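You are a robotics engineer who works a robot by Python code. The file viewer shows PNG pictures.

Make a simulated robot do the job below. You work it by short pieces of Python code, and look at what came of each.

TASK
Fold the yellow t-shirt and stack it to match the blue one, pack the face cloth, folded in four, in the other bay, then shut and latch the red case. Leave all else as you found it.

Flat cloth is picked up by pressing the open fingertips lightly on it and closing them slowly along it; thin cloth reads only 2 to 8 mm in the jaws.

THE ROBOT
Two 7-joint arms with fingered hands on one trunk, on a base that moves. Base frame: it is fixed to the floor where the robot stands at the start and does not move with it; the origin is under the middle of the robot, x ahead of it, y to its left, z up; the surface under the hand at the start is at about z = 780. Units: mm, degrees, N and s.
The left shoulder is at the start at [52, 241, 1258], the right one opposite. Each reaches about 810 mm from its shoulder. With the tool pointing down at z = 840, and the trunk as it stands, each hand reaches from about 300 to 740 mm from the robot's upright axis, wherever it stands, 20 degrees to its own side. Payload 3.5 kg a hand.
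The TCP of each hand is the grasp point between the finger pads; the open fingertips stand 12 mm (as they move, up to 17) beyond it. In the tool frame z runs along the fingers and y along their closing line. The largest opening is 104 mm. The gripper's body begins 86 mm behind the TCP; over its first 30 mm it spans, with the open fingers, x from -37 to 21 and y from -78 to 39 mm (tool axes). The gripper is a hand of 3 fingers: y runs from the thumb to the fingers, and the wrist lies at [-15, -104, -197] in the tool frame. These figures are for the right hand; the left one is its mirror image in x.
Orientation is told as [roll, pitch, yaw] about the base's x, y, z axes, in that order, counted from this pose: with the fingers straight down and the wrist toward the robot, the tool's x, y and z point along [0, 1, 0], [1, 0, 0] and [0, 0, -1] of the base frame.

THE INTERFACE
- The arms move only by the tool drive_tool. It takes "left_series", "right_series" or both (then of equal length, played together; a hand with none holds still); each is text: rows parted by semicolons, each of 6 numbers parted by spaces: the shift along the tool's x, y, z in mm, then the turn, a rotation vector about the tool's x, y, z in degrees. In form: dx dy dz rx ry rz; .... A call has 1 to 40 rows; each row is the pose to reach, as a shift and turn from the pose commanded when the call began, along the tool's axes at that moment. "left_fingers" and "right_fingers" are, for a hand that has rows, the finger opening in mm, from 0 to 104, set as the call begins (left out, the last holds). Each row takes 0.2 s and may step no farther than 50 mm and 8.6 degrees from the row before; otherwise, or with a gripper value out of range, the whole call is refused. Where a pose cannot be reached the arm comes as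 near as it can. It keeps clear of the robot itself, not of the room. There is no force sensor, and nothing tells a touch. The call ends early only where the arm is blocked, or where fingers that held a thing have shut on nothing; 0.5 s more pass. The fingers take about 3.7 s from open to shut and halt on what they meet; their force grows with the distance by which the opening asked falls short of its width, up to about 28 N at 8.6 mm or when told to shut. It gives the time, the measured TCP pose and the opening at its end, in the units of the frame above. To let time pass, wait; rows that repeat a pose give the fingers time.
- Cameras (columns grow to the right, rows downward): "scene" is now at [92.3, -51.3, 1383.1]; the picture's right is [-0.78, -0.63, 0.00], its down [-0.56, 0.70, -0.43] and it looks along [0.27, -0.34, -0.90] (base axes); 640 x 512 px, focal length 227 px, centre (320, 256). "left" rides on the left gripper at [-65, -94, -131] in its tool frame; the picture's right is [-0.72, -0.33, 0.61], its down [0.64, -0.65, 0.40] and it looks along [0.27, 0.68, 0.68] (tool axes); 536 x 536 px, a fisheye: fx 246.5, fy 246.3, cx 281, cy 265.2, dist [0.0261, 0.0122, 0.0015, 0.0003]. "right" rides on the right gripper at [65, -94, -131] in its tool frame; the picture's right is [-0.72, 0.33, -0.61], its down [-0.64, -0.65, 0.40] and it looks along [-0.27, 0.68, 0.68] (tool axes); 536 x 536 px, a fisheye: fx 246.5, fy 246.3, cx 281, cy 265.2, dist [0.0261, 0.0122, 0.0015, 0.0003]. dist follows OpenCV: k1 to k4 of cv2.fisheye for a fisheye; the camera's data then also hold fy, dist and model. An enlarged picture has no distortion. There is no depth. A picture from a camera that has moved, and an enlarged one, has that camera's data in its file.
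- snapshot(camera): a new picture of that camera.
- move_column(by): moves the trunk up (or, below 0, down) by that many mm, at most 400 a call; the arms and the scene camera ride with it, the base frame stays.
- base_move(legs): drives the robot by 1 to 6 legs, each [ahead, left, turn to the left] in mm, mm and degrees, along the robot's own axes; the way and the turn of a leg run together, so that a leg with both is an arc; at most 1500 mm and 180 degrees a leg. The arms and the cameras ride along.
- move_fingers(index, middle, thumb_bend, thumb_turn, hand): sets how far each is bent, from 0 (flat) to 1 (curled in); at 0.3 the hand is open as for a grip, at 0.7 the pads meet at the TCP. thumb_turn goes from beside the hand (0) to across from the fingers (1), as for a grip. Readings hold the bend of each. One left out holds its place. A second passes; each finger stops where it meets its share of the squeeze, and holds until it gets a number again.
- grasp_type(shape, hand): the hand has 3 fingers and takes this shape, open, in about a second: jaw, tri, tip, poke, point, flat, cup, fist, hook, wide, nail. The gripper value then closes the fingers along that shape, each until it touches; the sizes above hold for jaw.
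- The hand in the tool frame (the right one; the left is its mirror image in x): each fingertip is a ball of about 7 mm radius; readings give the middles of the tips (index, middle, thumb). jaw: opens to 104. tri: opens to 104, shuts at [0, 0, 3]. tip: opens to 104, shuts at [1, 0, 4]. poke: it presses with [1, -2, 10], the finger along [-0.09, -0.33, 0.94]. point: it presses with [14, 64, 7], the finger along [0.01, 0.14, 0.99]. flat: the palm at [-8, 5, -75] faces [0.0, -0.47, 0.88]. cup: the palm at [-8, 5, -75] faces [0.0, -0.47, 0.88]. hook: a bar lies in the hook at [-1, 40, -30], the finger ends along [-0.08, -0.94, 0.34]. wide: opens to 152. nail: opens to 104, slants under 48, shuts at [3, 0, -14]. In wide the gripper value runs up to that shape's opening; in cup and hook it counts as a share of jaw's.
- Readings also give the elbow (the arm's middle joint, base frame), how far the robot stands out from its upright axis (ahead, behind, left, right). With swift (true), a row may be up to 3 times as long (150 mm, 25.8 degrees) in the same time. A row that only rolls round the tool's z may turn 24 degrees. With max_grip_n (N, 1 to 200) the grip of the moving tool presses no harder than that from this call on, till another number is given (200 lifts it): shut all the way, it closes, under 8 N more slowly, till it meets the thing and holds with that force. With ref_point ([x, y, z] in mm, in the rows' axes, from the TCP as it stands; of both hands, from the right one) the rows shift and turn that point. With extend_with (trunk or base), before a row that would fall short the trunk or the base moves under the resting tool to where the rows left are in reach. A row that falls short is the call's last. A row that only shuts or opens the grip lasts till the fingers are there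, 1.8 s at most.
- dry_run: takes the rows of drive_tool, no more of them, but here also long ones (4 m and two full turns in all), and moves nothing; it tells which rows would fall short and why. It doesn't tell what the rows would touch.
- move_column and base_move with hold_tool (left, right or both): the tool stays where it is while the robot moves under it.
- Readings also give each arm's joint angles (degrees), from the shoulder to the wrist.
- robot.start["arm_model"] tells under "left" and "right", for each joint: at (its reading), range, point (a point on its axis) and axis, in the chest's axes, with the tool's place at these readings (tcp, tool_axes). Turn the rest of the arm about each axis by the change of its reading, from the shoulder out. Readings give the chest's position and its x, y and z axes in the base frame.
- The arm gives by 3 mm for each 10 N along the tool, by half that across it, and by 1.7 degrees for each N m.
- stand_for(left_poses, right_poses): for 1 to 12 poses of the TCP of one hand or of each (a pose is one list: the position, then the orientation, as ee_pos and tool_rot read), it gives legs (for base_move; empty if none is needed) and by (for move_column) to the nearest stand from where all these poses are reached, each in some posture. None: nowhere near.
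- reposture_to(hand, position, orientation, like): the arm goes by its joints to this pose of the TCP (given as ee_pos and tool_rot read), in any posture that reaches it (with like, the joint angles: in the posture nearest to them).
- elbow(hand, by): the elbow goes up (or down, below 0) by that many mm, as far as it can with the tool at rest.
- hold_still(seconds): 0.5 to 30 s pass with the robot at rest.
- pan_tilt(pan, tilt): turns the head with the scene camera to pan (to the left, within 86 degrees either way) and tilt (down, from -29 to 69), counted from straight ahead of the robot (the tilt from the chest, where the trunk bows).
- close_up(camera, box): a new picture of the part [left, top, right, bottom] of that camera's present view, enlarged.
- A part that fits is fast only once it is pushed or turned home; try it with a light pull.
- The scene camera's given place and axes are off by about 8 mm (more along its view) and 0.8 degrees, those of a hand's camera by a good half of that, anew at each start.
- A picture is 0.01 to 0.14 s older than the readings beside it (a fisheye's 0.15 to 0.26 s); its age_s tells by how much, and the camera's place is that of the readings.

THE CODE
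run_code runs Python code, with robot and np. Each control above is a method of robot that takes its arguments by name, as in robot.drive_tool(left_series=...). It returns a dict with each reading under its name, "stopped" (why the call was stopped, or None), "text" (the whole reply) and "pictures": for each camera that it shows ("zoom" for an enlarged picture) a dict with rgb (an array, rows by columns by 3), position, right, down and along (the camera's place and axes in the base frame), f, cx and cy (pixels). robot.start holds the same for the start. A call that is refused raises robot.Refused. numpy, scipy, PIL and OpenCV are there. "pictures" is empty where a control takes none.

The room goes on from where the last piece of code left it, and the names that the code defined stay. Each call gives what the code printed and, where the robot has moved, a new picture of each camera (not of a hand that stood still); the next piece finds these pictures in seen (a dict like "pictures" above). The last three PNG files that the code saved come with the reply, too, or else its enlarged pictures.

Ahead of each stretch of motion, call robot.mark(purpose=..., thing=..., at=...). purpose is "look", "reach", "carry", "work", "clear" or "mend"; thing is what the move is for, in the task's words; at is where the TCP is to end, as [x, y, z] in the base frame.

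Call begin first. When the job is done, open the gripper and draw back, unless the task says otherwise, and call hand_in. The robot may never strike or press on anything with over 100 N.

Request:
begin()

```text
The code runs in /workdir/runs/start0.
time_s: 0.0
left_ee_pos: [467.0, -62.4, 1082.9]
left_tool_rot: [0.0, 0.0, 0.0]
left_gripper_width: 103.7
left_shape: jaw
left_bend: [0.3, 0.3, 0.3, 0.97]
left_fingertips: [[-5.7, 58.1, 3.5], [10.7, 59.0, 2.8], [-0.4, -59.1, 2.3]]
left_joint angles: [92.7, 3.5, -83.4, 98.0, 51.3, -97.9, 89.3]
left_elbow: [354.0, 231.0, 1248.0]
right_ee_pos: [263.1, -375.6, 913.5]
right_tool_rot: [0.0, 0.1, 0.1]
right_gripper_width: 103.6
right_shape: jaw
right_bend: [0.3, 0.3, 0.3, 0.97]
right_fingertips: [[5.9, 58.4, 3.0], [-11.2, 59.1, 4.1], [0.3, -58.9, 2.8]]
right_joint angles: [-48.4, 38.2, 32.9, 143.8, 38.6, -59.9, 16.5]
right_elbow: [-117.0, -439.0, 1103.0]
trunk travel left (down, up): [-354.0, 401.0]
robot x, y, heading: [-2.1, -1.2, 0.0]
stands out: [540.0, 240.0, 300.0, 510.0]
chest position: [31.9, 0.1, 1259.4]
chest axes: [[0.9961, 0.0, -0.0886], [0.0, 1.0, 0.0], [0.0886, 0.0, 0.9961]]
head pan, tilt: [-51.3, 64.5]
at 0 s; pictures: scene, right, left
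```

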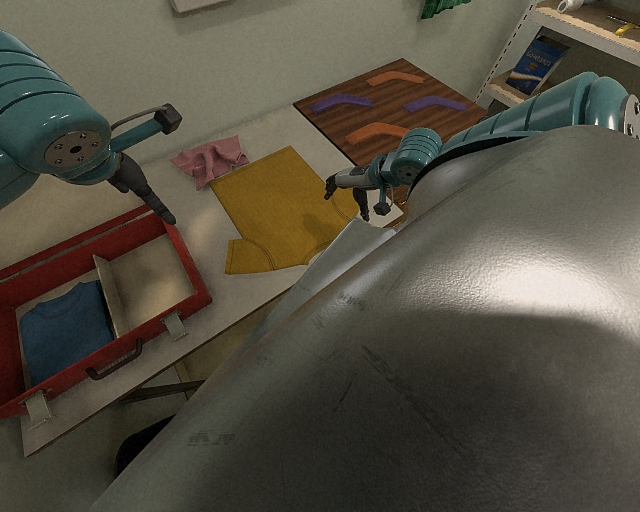

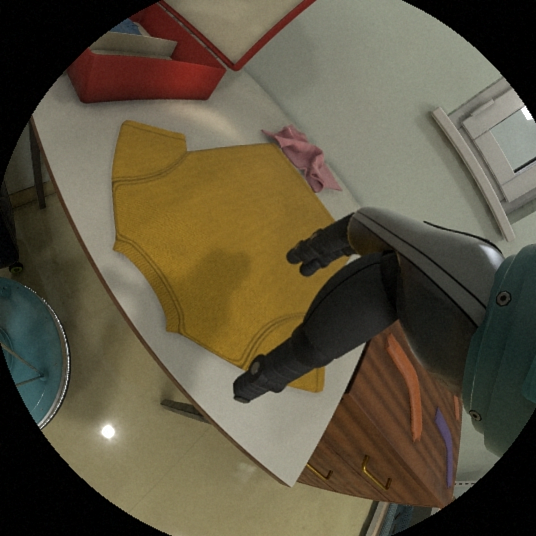

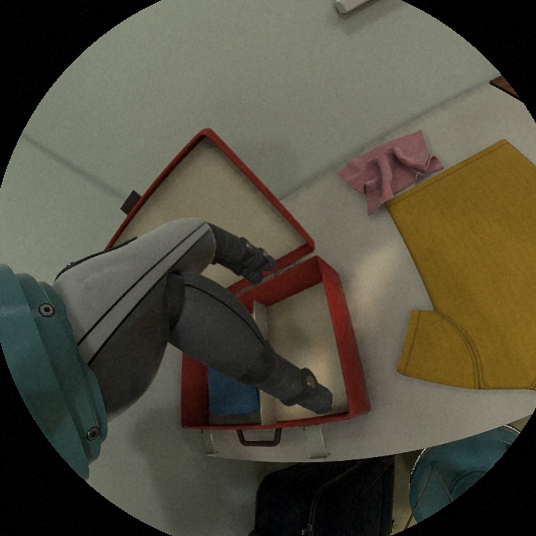

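```python
import json
s=robot.start
print(s.keys())
for k,v in s['pictures'].items():
    print(k,{a:(b if a!='rgb' else b.shape) for a,b in v.items()})
print(s['arm_model'])
from PIL import Image
for k,v in s['pictures'].items():
    Image.fromarray(v['rgb']).resize((v['rgb'].shape[1]*2,v['rgb'].shape[0]*2),Image.LANCZOS).save(f'st_{k}.png')
print([m for m in dir(robot) if not m.startswith('_')])
```

```text
dict_keys(['stopped', 'text', 'time_s', 'left_ee_pos', 'left_tool_rot', 'left_gripper_width', 'left_shape', 'left_bend', 'left_fingertips', 'left_joint angles', 'left_elbow', 'right_ee_pos', 'right_tool_rot', 'right_gripper_width', 'right_shape', 'right_bend', 'right_fingertips', 'right_joint angles', 'right_elbow', 'trunk travel left (down, up)', 'robot x, y, heading', 'stands out', 'chest position', 'chest axes', 'head pan, tilt', 'pictures', 'arm_model'])
scene {'position': array([  92.3,  -51.3, 1383.1]), 'right': array([-0.7805, -0.6251,  0.    ]), 'down': array([-0.5644,  0.7046, -0.4301]), 'along': array([ 0.2689, -0.3357, -0.9028]), 'f': 227.4, 'cx': 320.0, 'cy': 256.0, 'age_s': 0.047, 'rgb': (512, 640, 3)}
right {'position': array([ 169.4, -309.9, 1044.7]), 'right': array([ 0.3292, -0.7186,  0.6125]), 'down': array([-0.6531, -0.6417, -0.402 ]), 'along': array([ 0.6821, -0.2677, -0.6805]), 'f': 246.5, 'cx': 281.0, 'cy': 265.2, 'fy': 246.3, 'dist': array([0.0261, 0.0122, 0.0015, 0.0003]), 'model': 'fisheye', 'age_s': 0.18, 'rgb': (536, 536, 3)}
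left {'position': array([ 373. , -126.7, 1213.4]), 'right': array([-0.3279, -0.7182, -0.6138]), 'down': array([-0.6527,  0.6419, -0.4023]), 'along': array([ 0.6829,  0.2688, -0.6792]), 'f': 246.5, 'cx': 281.0, 'cy': 265.2, 'fy': 246.3, 'dist': array([0.0261, 0.0122, 0.0015, 0.0003]), 'model': 'fisheye', 'age_s': 0.24, 'rgb': (536, 536, 3)}
{'left': {'at': [92.71, 3.51, -83.42, 97.98, 51.26, -97.92, 89.29], 'range': [[-66.0, 170.0], [-23.0, 147.0], [-147.0, 147.0], [2.0, 144.0], [-164.0, 164.0], [-115.0, 115.0], [-172.0, 172.0]], 'point': [[20.0, 173.5, 0.0], [20.0, 240.5, 0.0], [110.2, 246.1, 4.3], [322.3, 230.5, 17.6], [343.4, 140.0, 29.2], [327.6, -47.5, 50.0], [364.4, -47.4, 9.1]], 'axis': [[0.0, -1.0, 0.0], [-0.0473, 0.0, 0.9989], [-0.997, -0.0612, -0.0472], [0.054, -0.1144, -0.992], [0.0836, 0.9904, -0.1097], [-0.7423, -0.0115, -0.6699], [-0.67, -0.0004, 0.7424]], 'slides': [False, False, False, False, False, False, False], 'tcp': [449.0, -62.4, -137.3], 'tool_axes': [[0.0005, 1.0, 0.0009], [0.9961, -0.0005, 0.0883], [0.0883, 0.0009, -0.9961]]}, 'right': {'at': [-48.43, 38.24, 32.87, 143.8, 38.6, -59.85, 16.51], 'range': [[-66.0, 170.0], [-23.0, 147.0], [-147.0, 147.0], [2.0, 144.0], [-164.0, 164.0], [-115.0, 115.0], [-172.0, 172.0]], 'point': [[20.0, -173.5, 0.0], [20.0, -240.5, 0.0], [-33.2, -296.5, -47.2], [-134.0, -439.5, -168.8], [-40.4, -437.8, -170.9], [139.8, -390.9, -136.7], [176.5, -390.8, -177.5]], 'axis': [[0.0, -1.0, 0.0], [-0.6635, 0.0, 0.7482], [-0.5876, -0.619, -0.5211], [0.0289, -0.6597, 0.751], [0.9518, 0.2477, 0.181], [0.2131, -0.9582, 0.1907], [0.6689, 0.0009, -0.7434]], 'slides': [False, False, False, False, False, False, False], 'tcp': [260.9, -375.7, -324.1], 'tool_axes': [[-0.002, 1.0, -0.0007], [0.9962, 0.0021, 0.0868], [0.0868, -0.0005, -0.9962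]]}}
['Refused', 'start']
at 0 s; pictures: st_scene.png, st_right.png, st_left.png
```

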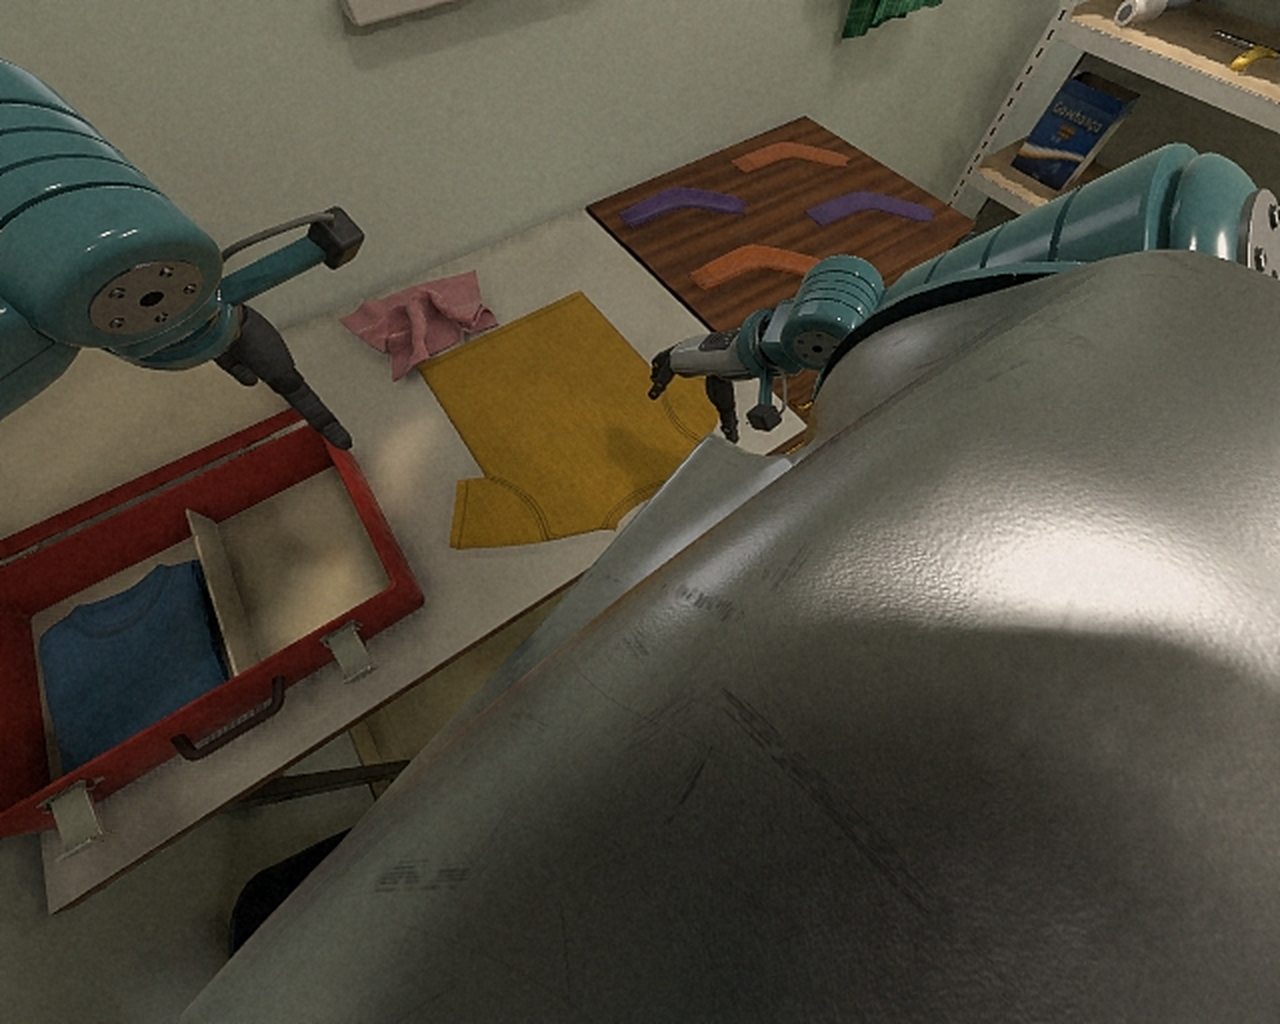

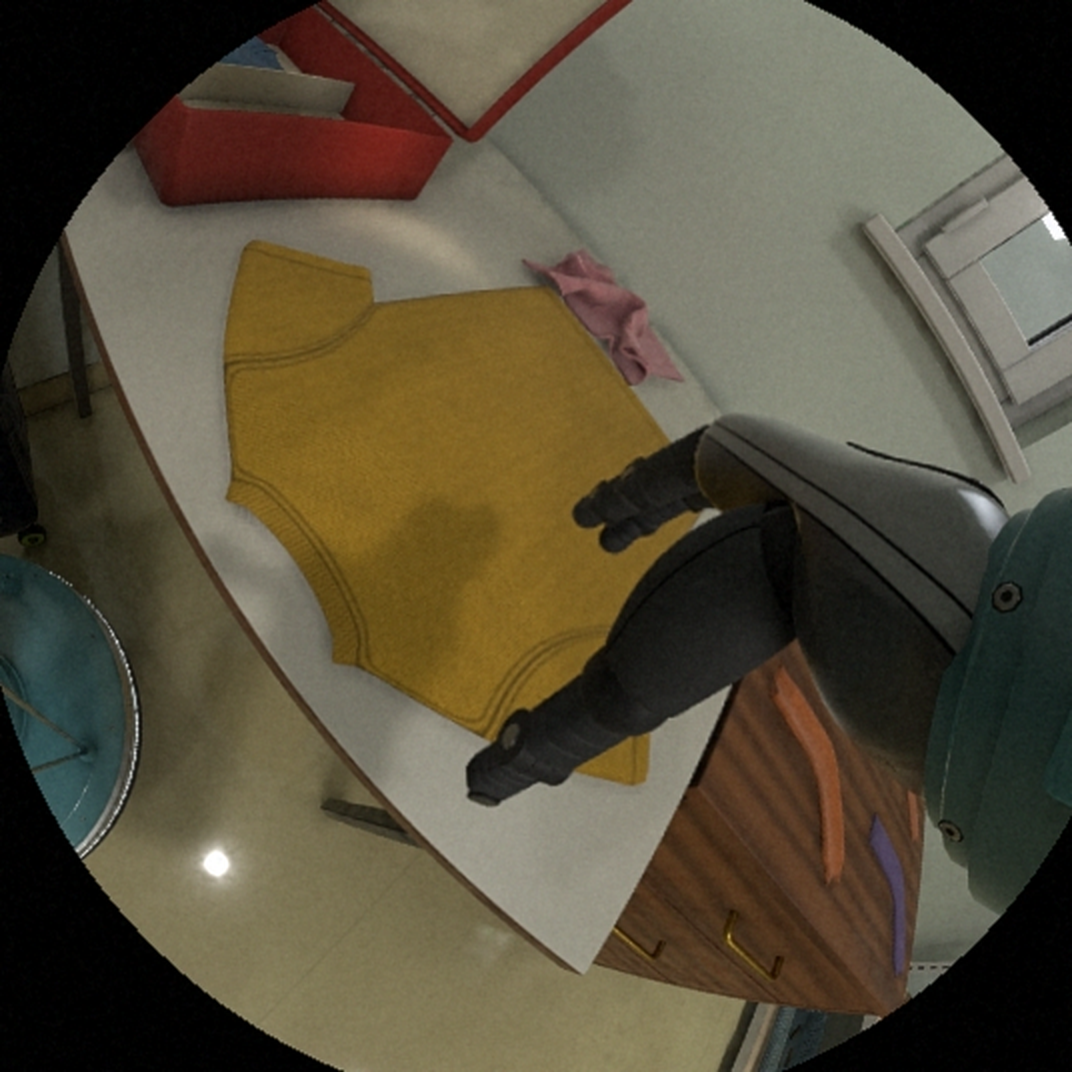

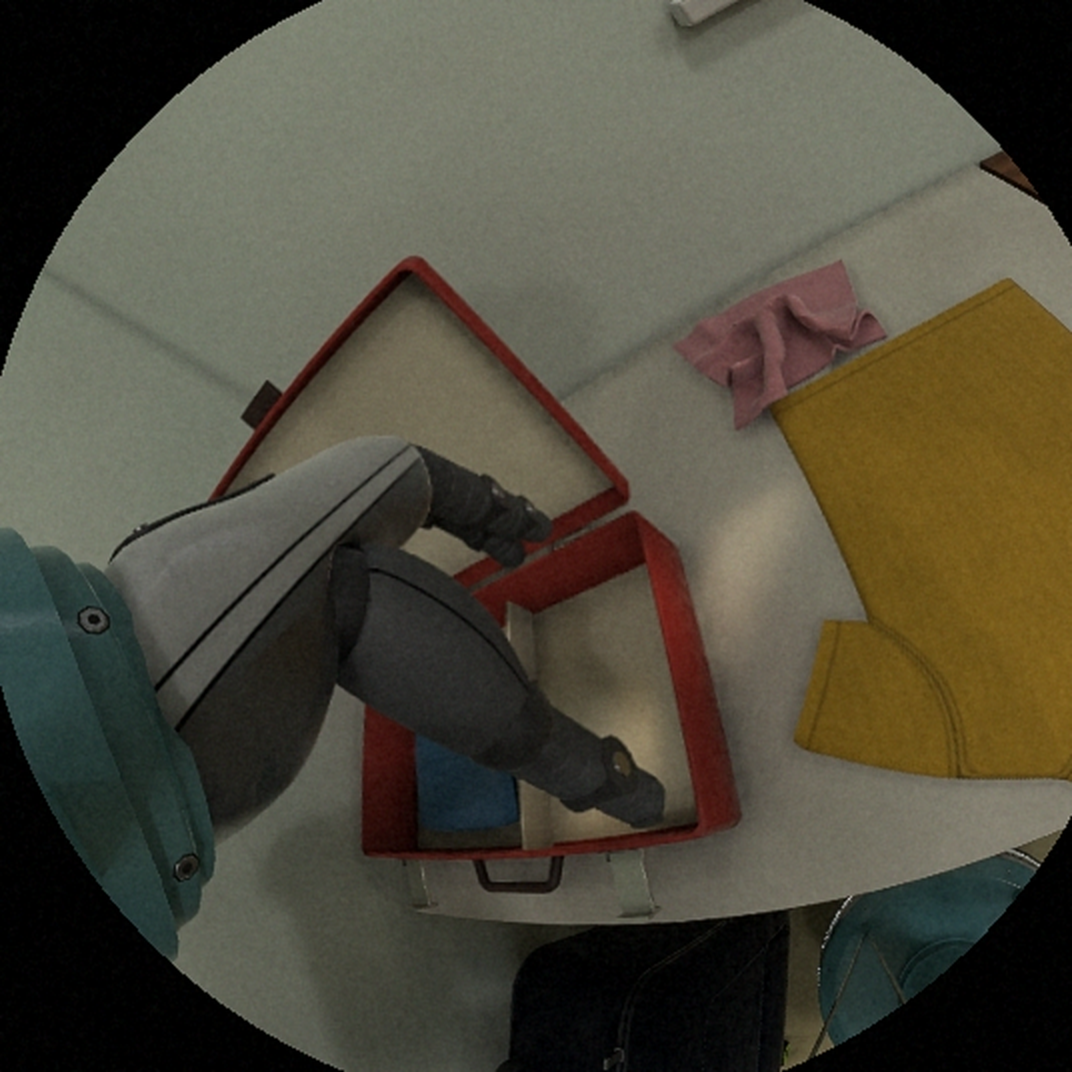

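```python
import cv2, numpy as np
from PIL import Image, ImageDraw
from scipy.spatial.transform import Rotation as Rot
np.set_printoptions(precision=1,suppress=True,linewidth=160)
def ray(p,u,v):
    x=(u-p['cx'])/p['f']; y=(v-p['cy'])/p.get('fy',p['f'])
    if p.get('model')=='fisheye':
        rd=np.hypot(x,y); th=rd; k=p['dist']
        for _ in range(20):
            th=rd/(1+k[0]*th**2+k[1]*th**4+k[2]*th**6+k[3]*th**8)
        d=np.array([np.sin(th)*x/max(rd,1e-9),np.sin(th)*y/max(rd,1e-9),np.cos(th)])
    else: d=np.array([x,y,1.0])
    w=d[0]*np.array(p['right'])+d[1]*np.array(p['down'])+d[2]*np.array(p['along'])
    return w/np.linalg.norm(w)
def onz(p,u,v,z=780):
    d=ray(p,u,v); o=np.array(p['position']); return o+d*(z-o[2])/d[2]
def proj(p,P):
    P=np.asarray(P,float); q=P-np.array(p['position'])
    x=q@np.array(p['right']); y=q@np.array(p['down']); z=q@np.array(p['along'])
    if p.get('model')=='fisheye':
        r=np.hypot(x,y); th=np.arctan2(r,z); k=p['dist']
        rd=th*(1+k[0]*th**2+k[1]*th**4+k[2]*th**6+k[3]*th**8)
        u=p['cx']+p['f']*rd*x/np.maximum(r,1e-9); v=p['cy']+p['fy']*rd*y/np.maximum(r,1e-9)
    else:
        zz=np.where(z>1e-3,z,1e-3)
        u=p['cx']+p['f']*x/zz; v=p['cy']+p.get('fy',p['f'])*y/zz
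    return np.stack([u,v],-1)
def tri(obs):
    A=np.zeros((3,3)); b=np.zeros(3)
    for p,u,v in obs:
        d=ray(p,u,v); M=np.eye(3)-np.outer(d,d); A+=M; b+=M@np.array(p['position'])
    X=np.linalg.solve(A,b)
    res=[np.linalg.norm(np.cross(X-np.array(p['position']),ray(p,u,v))) for p,u,v in obs]
    return X,np.array(res)
def topdown(p,name,z=780,xr=(100,850),yr=(-800,550),s=1.0,grid=50,gain=1.3,marks=()):
    # picture: up = +x, left = +y
    W=int((yr[1]-yr[0])*s); H=int((xr[1]-xr[0])*s)
    Y,X=np.meshgrid(yr[1]-np.arange(W)/s, xr[1]-np.arange(H)/s)
    uv=proj(p,np.stack([X,Y,np.full_like(X,z)],-1)).astype(np.float32)
    im=cv2.remap(p['rgb'],uv[...,0],uv[...,1],cv2.INTER_CUBIC)
    im=np.clip(im.astype(float)*gain,0,255).astype(np.uint8)
    I=Image.fromarray(im); d=ImageDraw.Draw(I,'RGBA')
    if grid:
        for x in range(int(np.ceil(xr[0]/grid))*grid,xr[1]+1,grid):
            d.line([(0,(xr[1]-x)*s),(W,(xr[1]-x)*s)],fill=(0,255,255,90 if x%100==0 else 40)); d.text((2,(xr[1]-x)*s),str(x),fill=(255,255,255,255))
        for y in range(int(np.ceil(yr[0]/grid))*grid,yr[1]+1,grid):
            d.line([((yr[1]-y)*s,0),((yr[1]-y)*s,H)],fill=(0,255,255,90 if y%100==0 else 40)); d.text(((yr[1]-y)*s+2,2),str(y),fill=(255,255,255,255))
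    for m in marks:
        a,b=(yr[1]-m[1])*s,(xr[1]-m[0])*s; d.ellipse([a-3,b-3,a+3,b+3],outline=(255,0,255,255))
    if name: I.save(name)
    return im
P0=robot.start['pictures']
for k in P0: topdown(P0[k],f'td_{k}.png')
```

```text
at 0 s; pictures: td_scene.png, td_right.png, td_left.png
```

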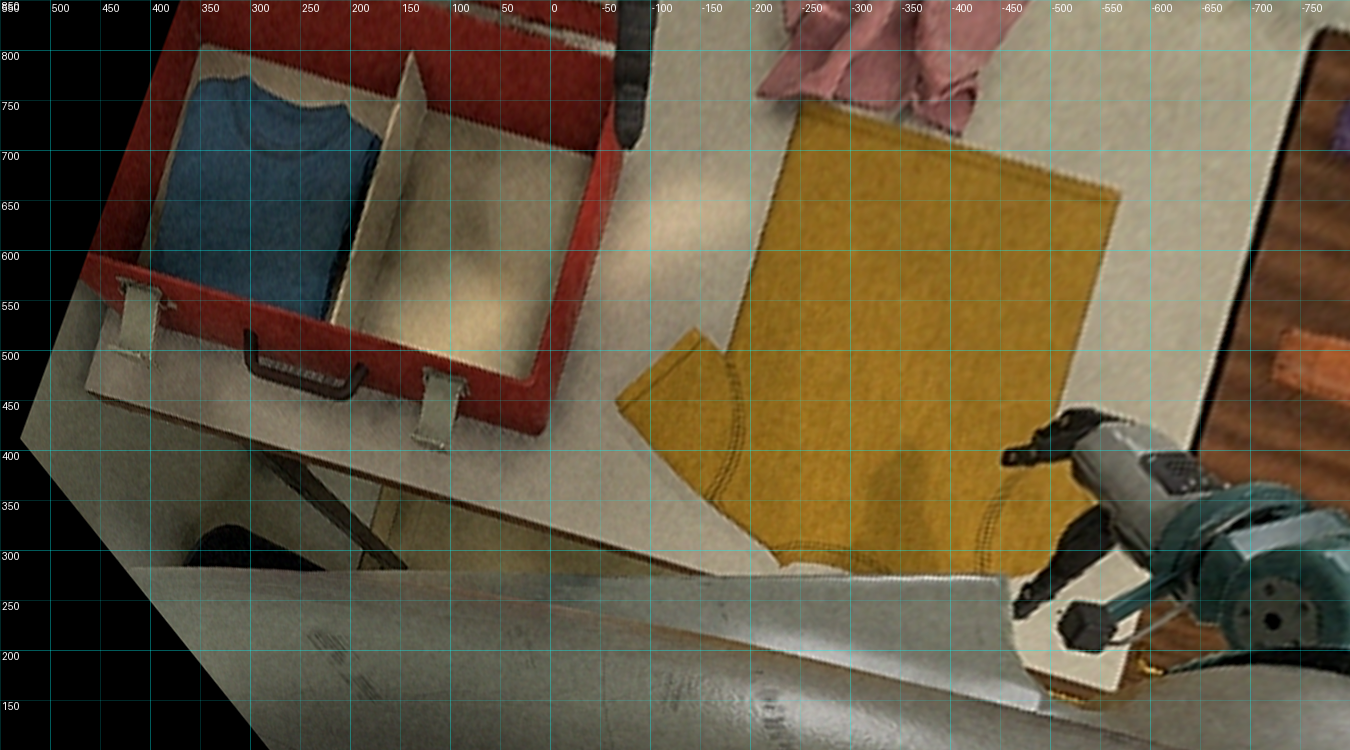

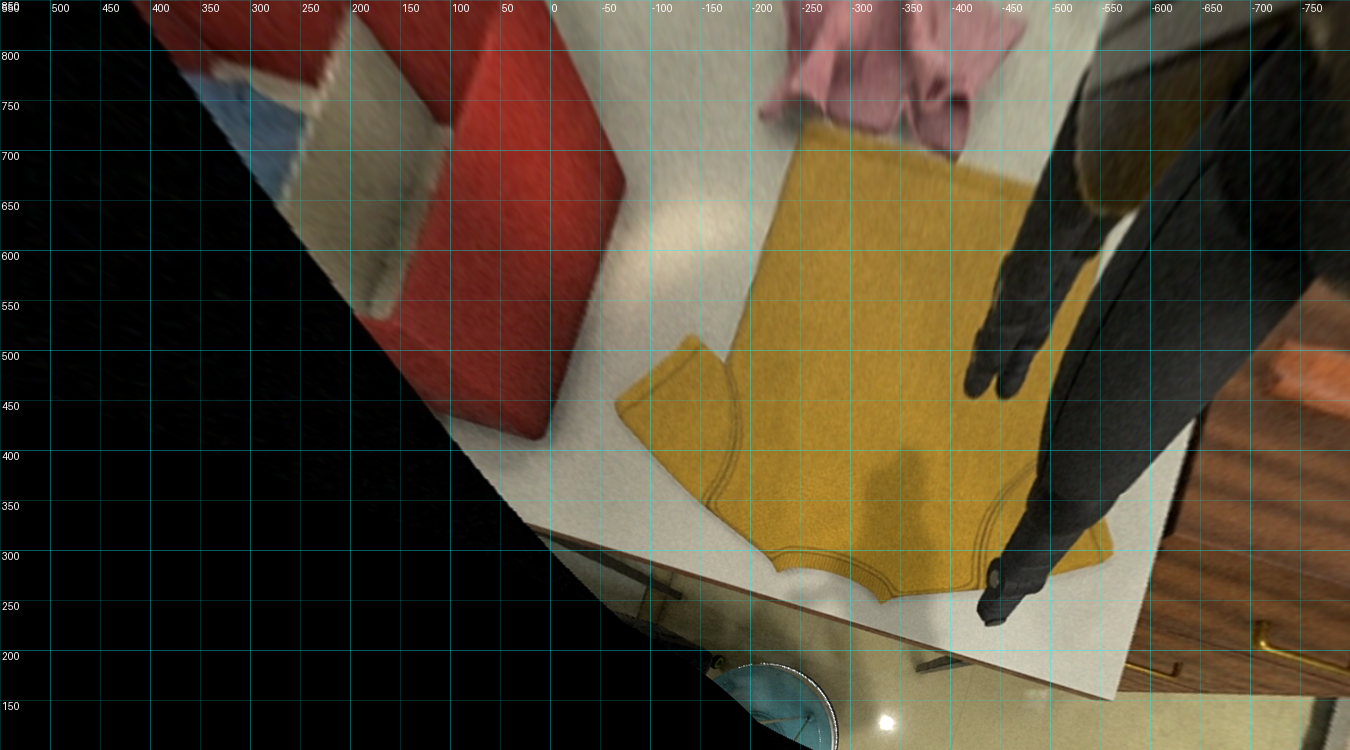

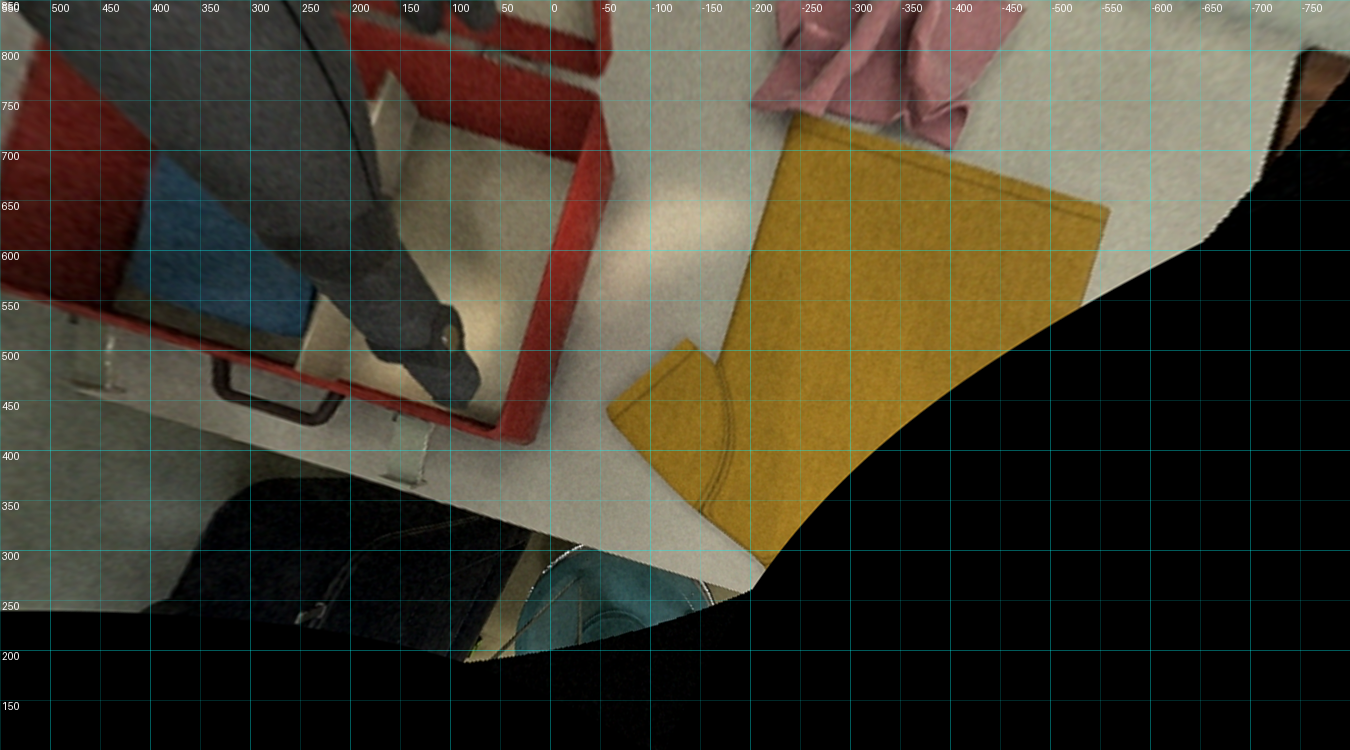

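```python
r=robot.close_up(camera='scene',box=[0,240,160,400]); zb=r['pictures']['zoom']; print({a:(b if a!='rgb' else b.shape) for a,b in zb.items()})
def sv(p,name,gain=1.5,scale=1.0):
    im=np.clip(p['rgb'].astype(float)*gain,0,255).astype(np.uint8)
    I=Image.fromarray(im)
    if scale!=1: I=I.resize((int(I.width*scale),int(I.height*scale)),Image.LANCZOS)
    I.save(name)
sv(zb,'a.png',2.0,1.5)
r=robot.close_up(camera='scene',box=[130,280,230,360]); zl=r['pictures']['zoom']; sv(zl,'b.png',1.8,1.5)
r=robot.close_up(camera='left',box=[330,115,450,235]); zc=r['pictures']['zoom']; sv(zc,'c.png',1.6,1.5)
```

```text
{'position': array([  92.3,  -51.3, 1383.1]), 'right': array([-0.8, -0.6,  0. ]), 'down': array([-0.6,  0.7, -0.4]), 'along': array([ 0.3, -0.3, -0.9]), 'f': 727.5, 'cx': 1024.0, 'cy': 51.2, 'age_s': 0.047, 'rgb': (512, 640, 3)}
at 0 s; pictures: a.png, b.png, c.png
```

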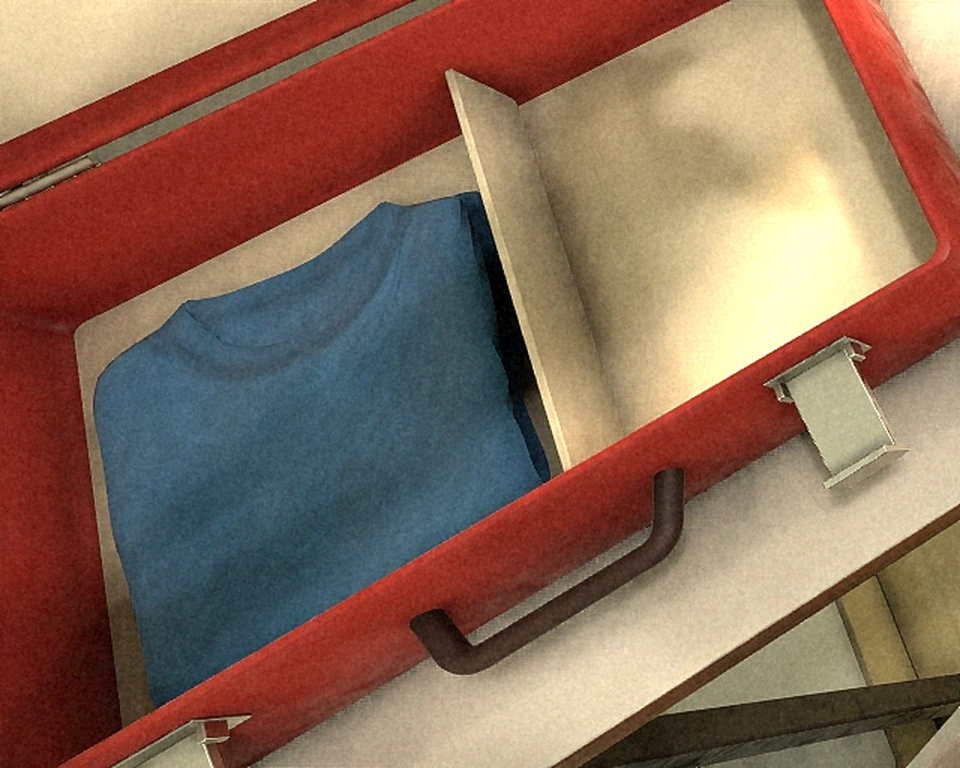

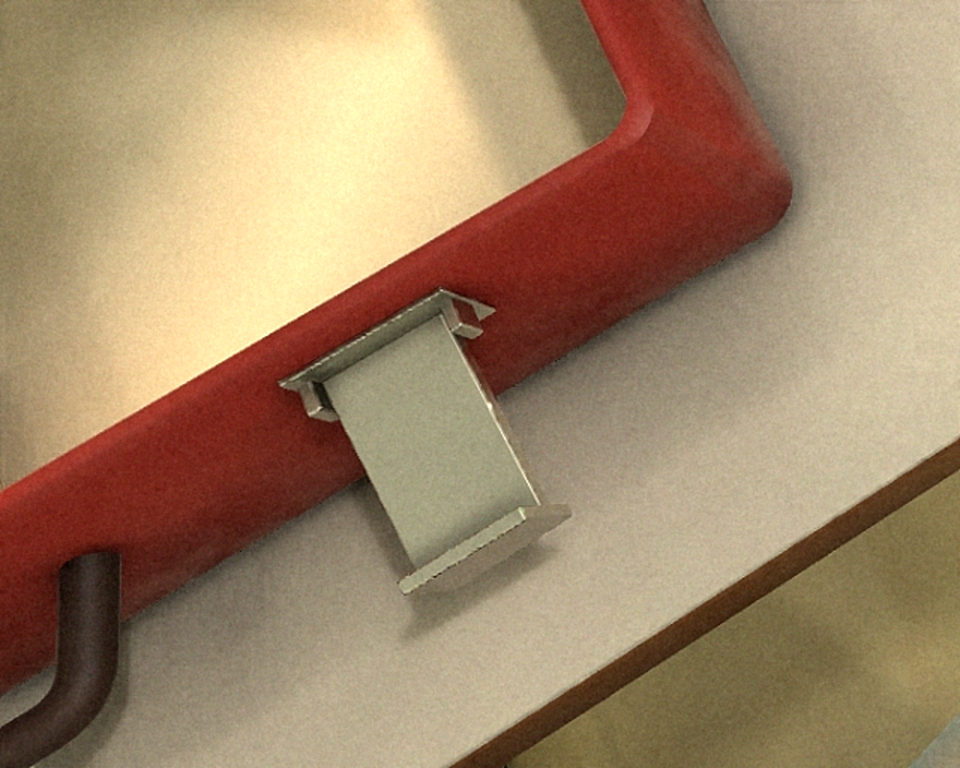

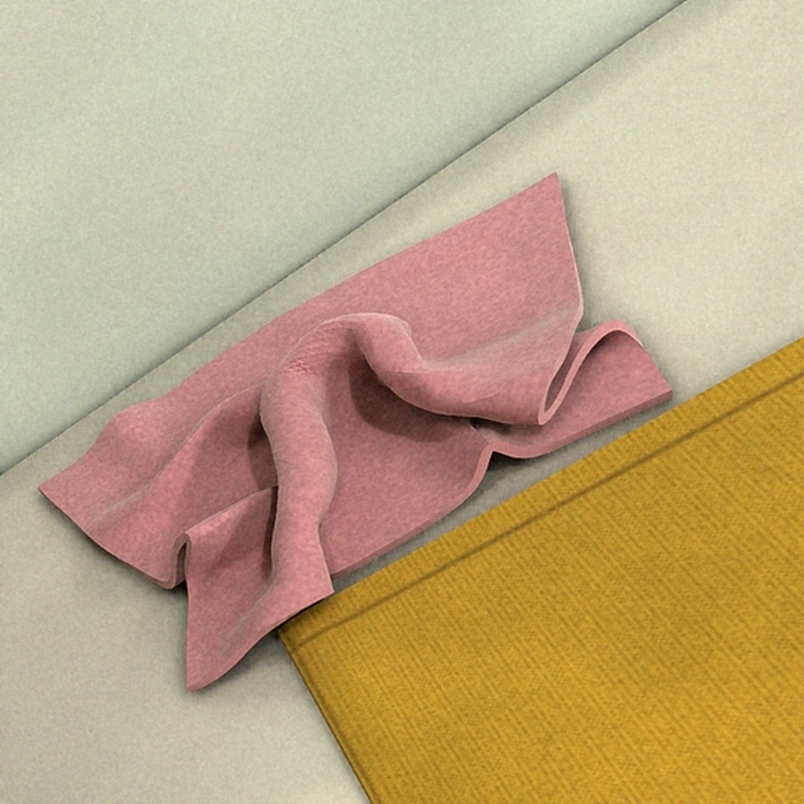

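```python
r=robot.close_up(camera='right',box=[90,215,220,345]); zn=r['pictures']['zoom']; sv(zn,'a.png',1.4,1.5)
r=robot.close_up(camera='right',box=[90,90,220,220]); zs=r['pictures']['zoom']; sv(zs,'b.png',1.4,1.5)
r=robot.close_up(camera='left',box=[95,110,255,270]); zt=r['pictures']['zoom']; sv(zt,'c.png',1.6,1.5)
```

```text
at 0 s; pictures: a.png, b.png, c.png
```

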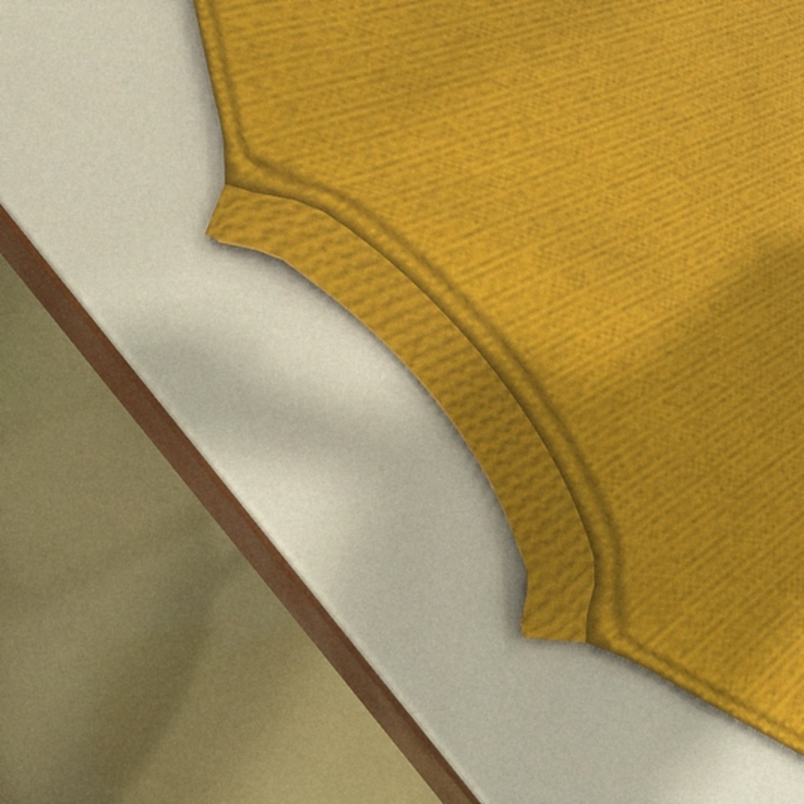

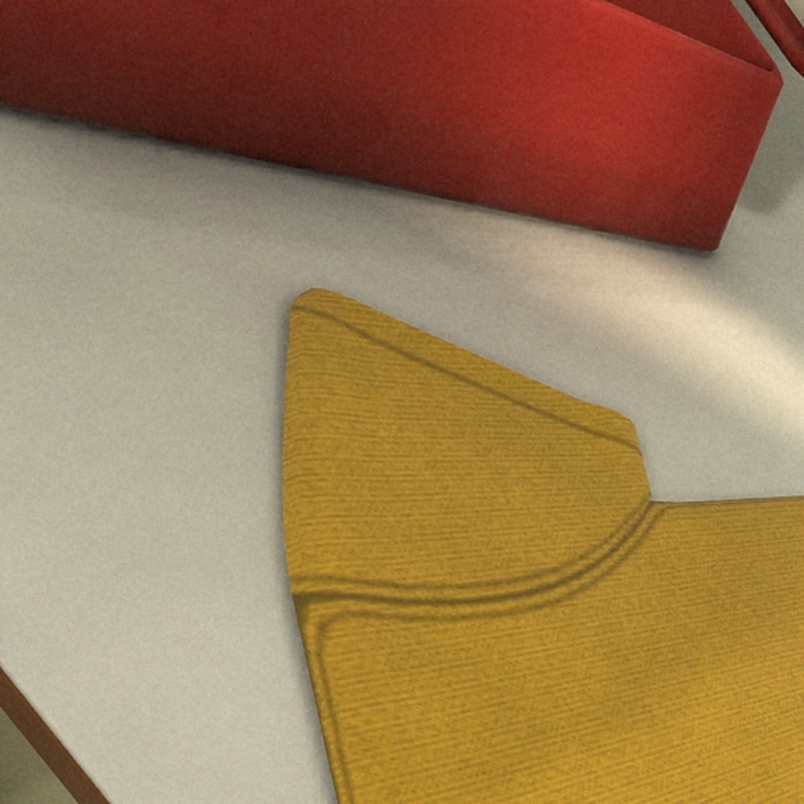

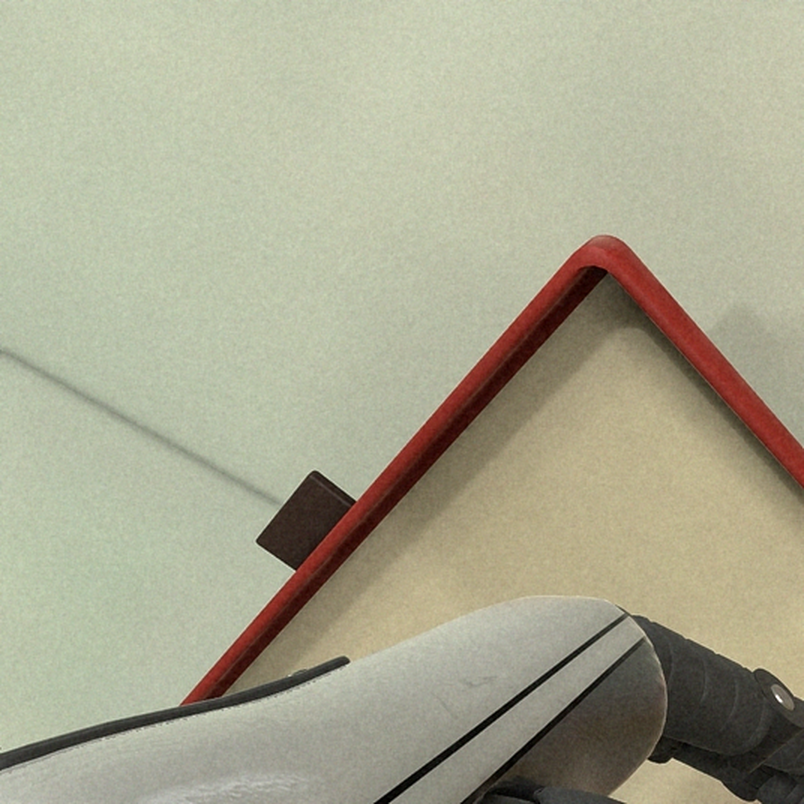

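```python
r=robot.close_up(camera='left',box=[385,290,505,410]); zls=r['pictures']['zoom']; sv(zls,'a.png',1.5,1.5)
r=robot.close_up(camera='scene',box=[195,135,395,295]); zss=r['pictures']['zoom']; sv(zss,'b.png',1.5,1.5)
r=robot.close_up(camera='left',box=[170,250,390,470]); zlc=r['pictures']['zoom']; sv(zlc,'c.png',1.9,2)
```

```text
at 0 s; pictures: a.png, b.png, c.png
```

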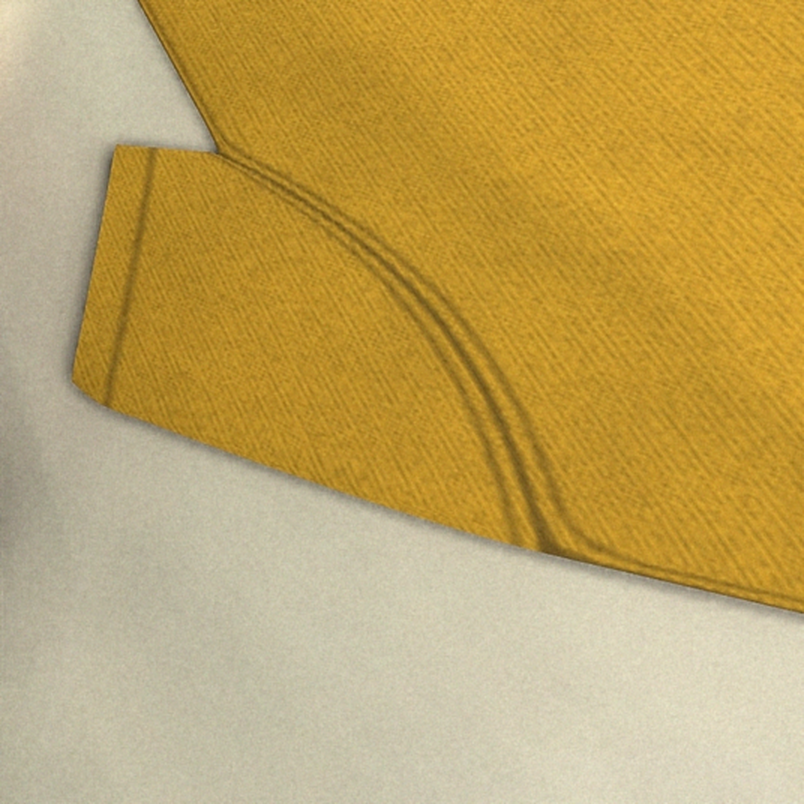

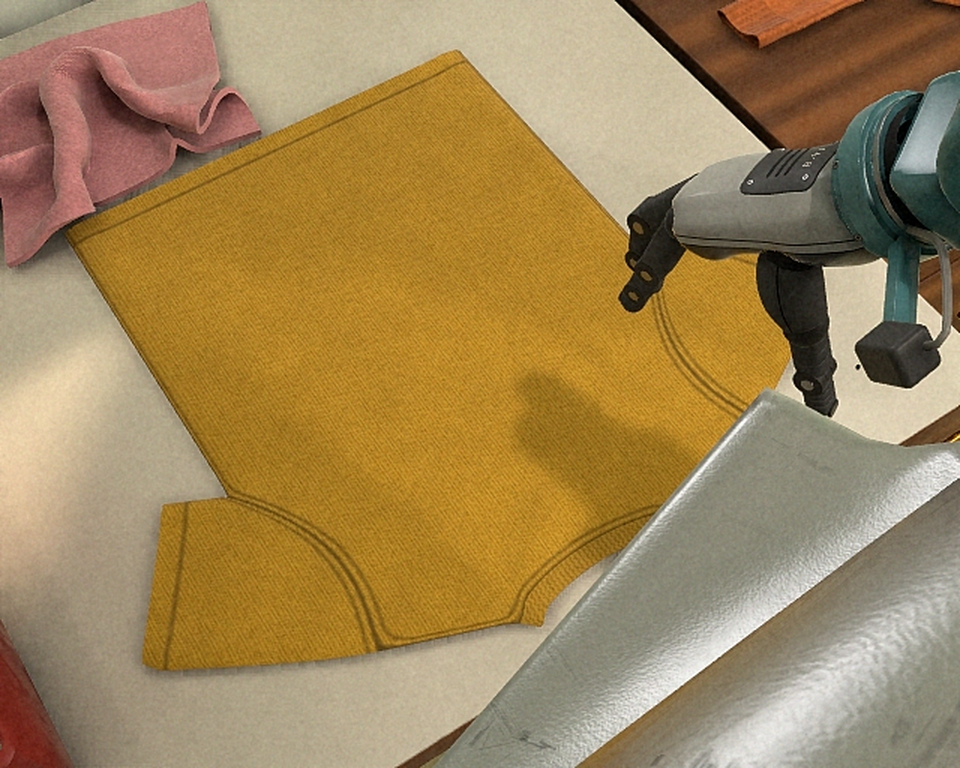

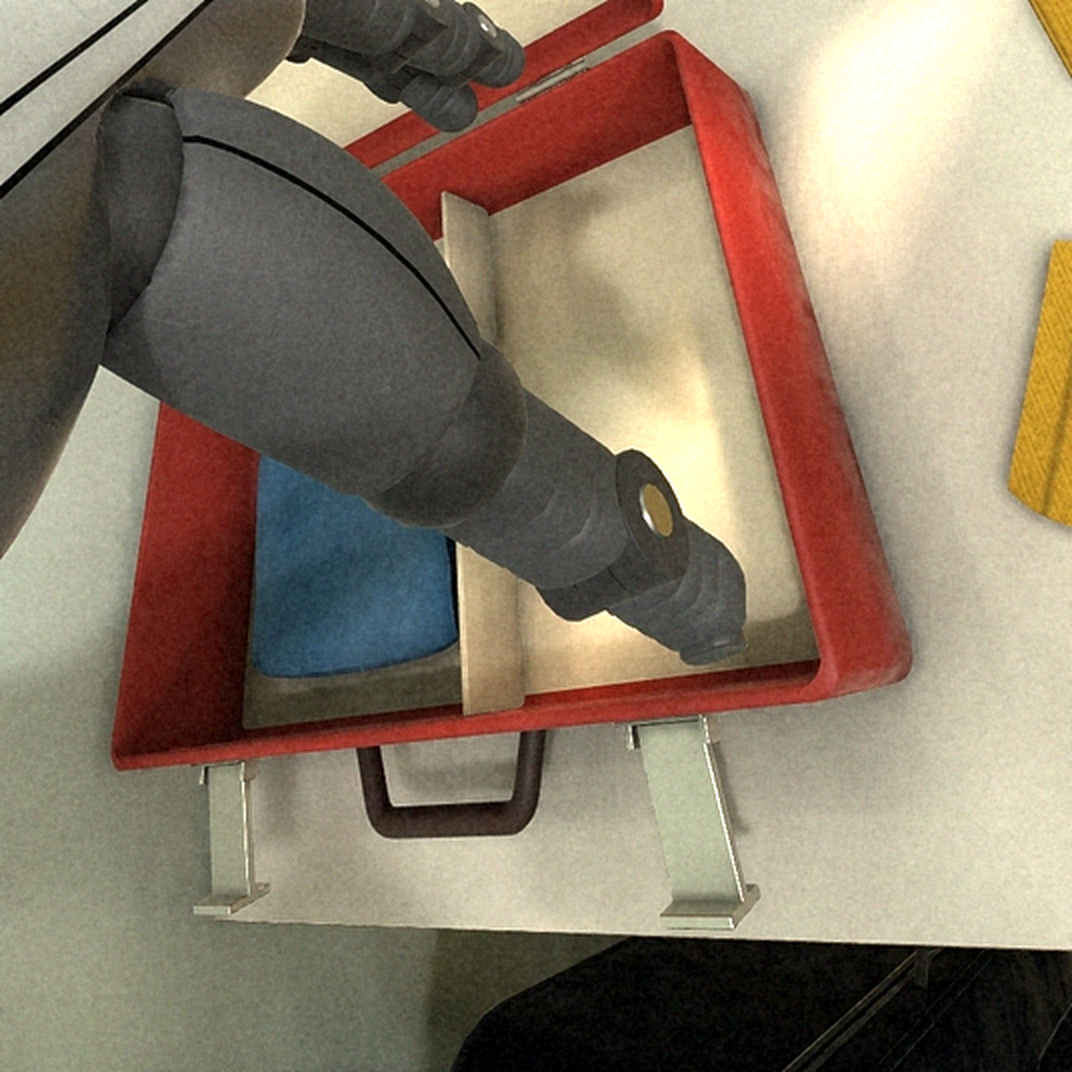

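```python
def o(p,u,v,s): return (p,u/s,v/s)
F={
'armpit':[o(zs,651,501,1.5),o(zls,217,152,1.5),o(zss,228,496,1.5)],
'shoulderseam':[o(zs,292,597,1.5),o(zls,548,553,1.5),o(zss,383,650,1.5)],
'slB':[o(zs,630,414,1.5),o(zls,116,145,1.5),o(zss,162,505,1.5)],
'hemL':[o(P0['right'],550,286,2),o(zc,279,629,1.5),o(zss,66,230,1.5)],
'hemR':[o(P0['left'],1008,280,2),o(zss,458,50,1.5)],
'neckL':[o(zn,207,234,1.5),o(zss,542,626,1.5)],
'clothFR':[o(zc,556,173,1.5),o(zss,205,2,1.5),o(P0['right'],684,380,2)],
'clothNL':[o(zc,190,690,1.5),o(zss,10,267,1.5),o(P0['right'],523,260,2)],
'divtopfar':[o(zlc,443,193,2),o(zb,449,71,1.5),o(P0['right'],354,84,2)],
'divbotfar':[o(zlc,489,214,2),o(zb,520,106,1.5)],
'rimFRin':[o(zlc,822,672,2),o(zl,622,125,1.5)],
'latchRtipL':[o(zlc,663,920,2),o(zl,402,588,1.5)],
'latchRtipR':[o(zlc,735,922,2),o(zl,524,513,1.5)],
'latchRplateR':[o(zlc,704,717,2),o(zl,441,290,1.5)],
'rimBR':[o(zlc,672,33,2),o(zs,781,78,1.5)],
'lidBR':[o(P0['left'],628,497,2),o(P0['right'],470,140,2)],
}
for k,v in F.items():
    X,res=tri(v); print(k,X,res, 'first two:',tri(v[:2])[0])
```

```text
armpit [ 489.7 -171.   778.8] [3.  6.7 5.1] first two: [ 489.9 -169.1  774.5]
shoulderseam [ 340.1 -154.8  784. ] [3.2 6.9 4.3] first two: [ 340.3 -151.9  778.9]
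slB [ 513.  -140.4  785.8] [2.8 5.6 4.2] first two: [ 512.8 -138.9  782.5]
hemL [ 749.6 -252.6  772. ] [3.1 7.8 5.8] first two: [ 747.2 -251.5  770.3]
hemR [ 634.  -550.3  793.9] [6.6 6.6] first two: [ 634.  -550.3  793.9]
neckL [ 277.7 -228.9  783.7] [1.4 1.4] first two: [ 277.7 -228.9  783.7]
clothFR [ 852.6 -484.2  772. ] [4.8 6.5 1.8] first two: [ 813.9 -459.   806.3]
clothNL [ 755.3 -205.2  771.5] [6.  5.2 1.9] first two: [ 699.8 -192.3  829.1]
divtopfar [743.6 128.3 819.7] [7.6 4.6 4.4] first two: [713.7 116.2 848.8]
divbotfar [713.2 116.5 803.8] [0.2 0.2] first two: [713.2 116.5 803.8]
rimFRin [408.2  13.4 877.5] [0.7 0.7] first two: [408.2  13.4 877.5]
latchRtipL [371.3 114.9 860.4] [1.4 1.4] first two: [371.3 114.9 860.4]
latchRtipR [363.1  87.7 860.4] [1.4 1.4] first two: [363.1  87.7 860.4]
latchRplateR [414.5  66.1 869. ] [0.8 0.8] first two: [414.5  66.1 869. ]
rimBR [686.7 -65.  856. ] [4.6 4.6] first two: [686.7 -65.  856. ]
lidBR [707.1 -70.9 859.9] [7.4 7.4] first two: [707.1 -70.9 859.9]
at 0 s; pictures: none, as the robot has not moved
```

```python
r=robot.close_up(camera='left',box=[230,380,440,536]); z1=r['pictures']['zoom']; sv(z1,'a.png',4,1.5)
r=robot.close_up(camera='right',box=[0,120,150,330]); z2=r['pictures']['zoom']; sv(z2,'b.png',3,1.5)
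r=robot.close_up(camera='scene',box=[0,340,230,512]); z3=r['pictures']['zoom']; sv(z3,'c.png',3.5,1.5)
PHI=np.radians(-16.5)
EA=np.array([np.cos(PHI),np.sin(PHI),0]); EB=np.array([-np.sin(PHI),np.cos(PHI),0])
def T(P): P=np.asarray(P,float); return np.stack([P@EA,P@EB,P[...,2]],-1)
def B(Q): Q=np.asarray(Q,float); return Q[...,0:1]*EA+Q[...,1:2]*EB+Q[...,2:3]*np.array([0,0,1.])
print('wheel',T(onz(P0['right'],16,268,25)), T(onz(P0['left'],393,525,25)))
print('table edge',[T(onz(P0['right'],u/2,v/2,780)) for u,v in [(65,230),(215,575),(585,972)]],[T(onz(P0['left'],u/2,v/2,780)) for u,v in [(415,912),(700,920),(1050,835)]])
```

```text
wheel [164.7 297.3  25. ] [-204.7  378.8   25. ]
table edge [array([308.2, 115.7, 780. ]), array([ 304. , -174.5,  780. ]), array([ 305.4, -497.8,  780. ])] [array([303.9, 586.6, 780. ]), array([301.6, 185.9, 780. ]), array([ 299.6, -100.2,  780. ])]
at 0 s; pictures: a.png, b.png, c.png
```

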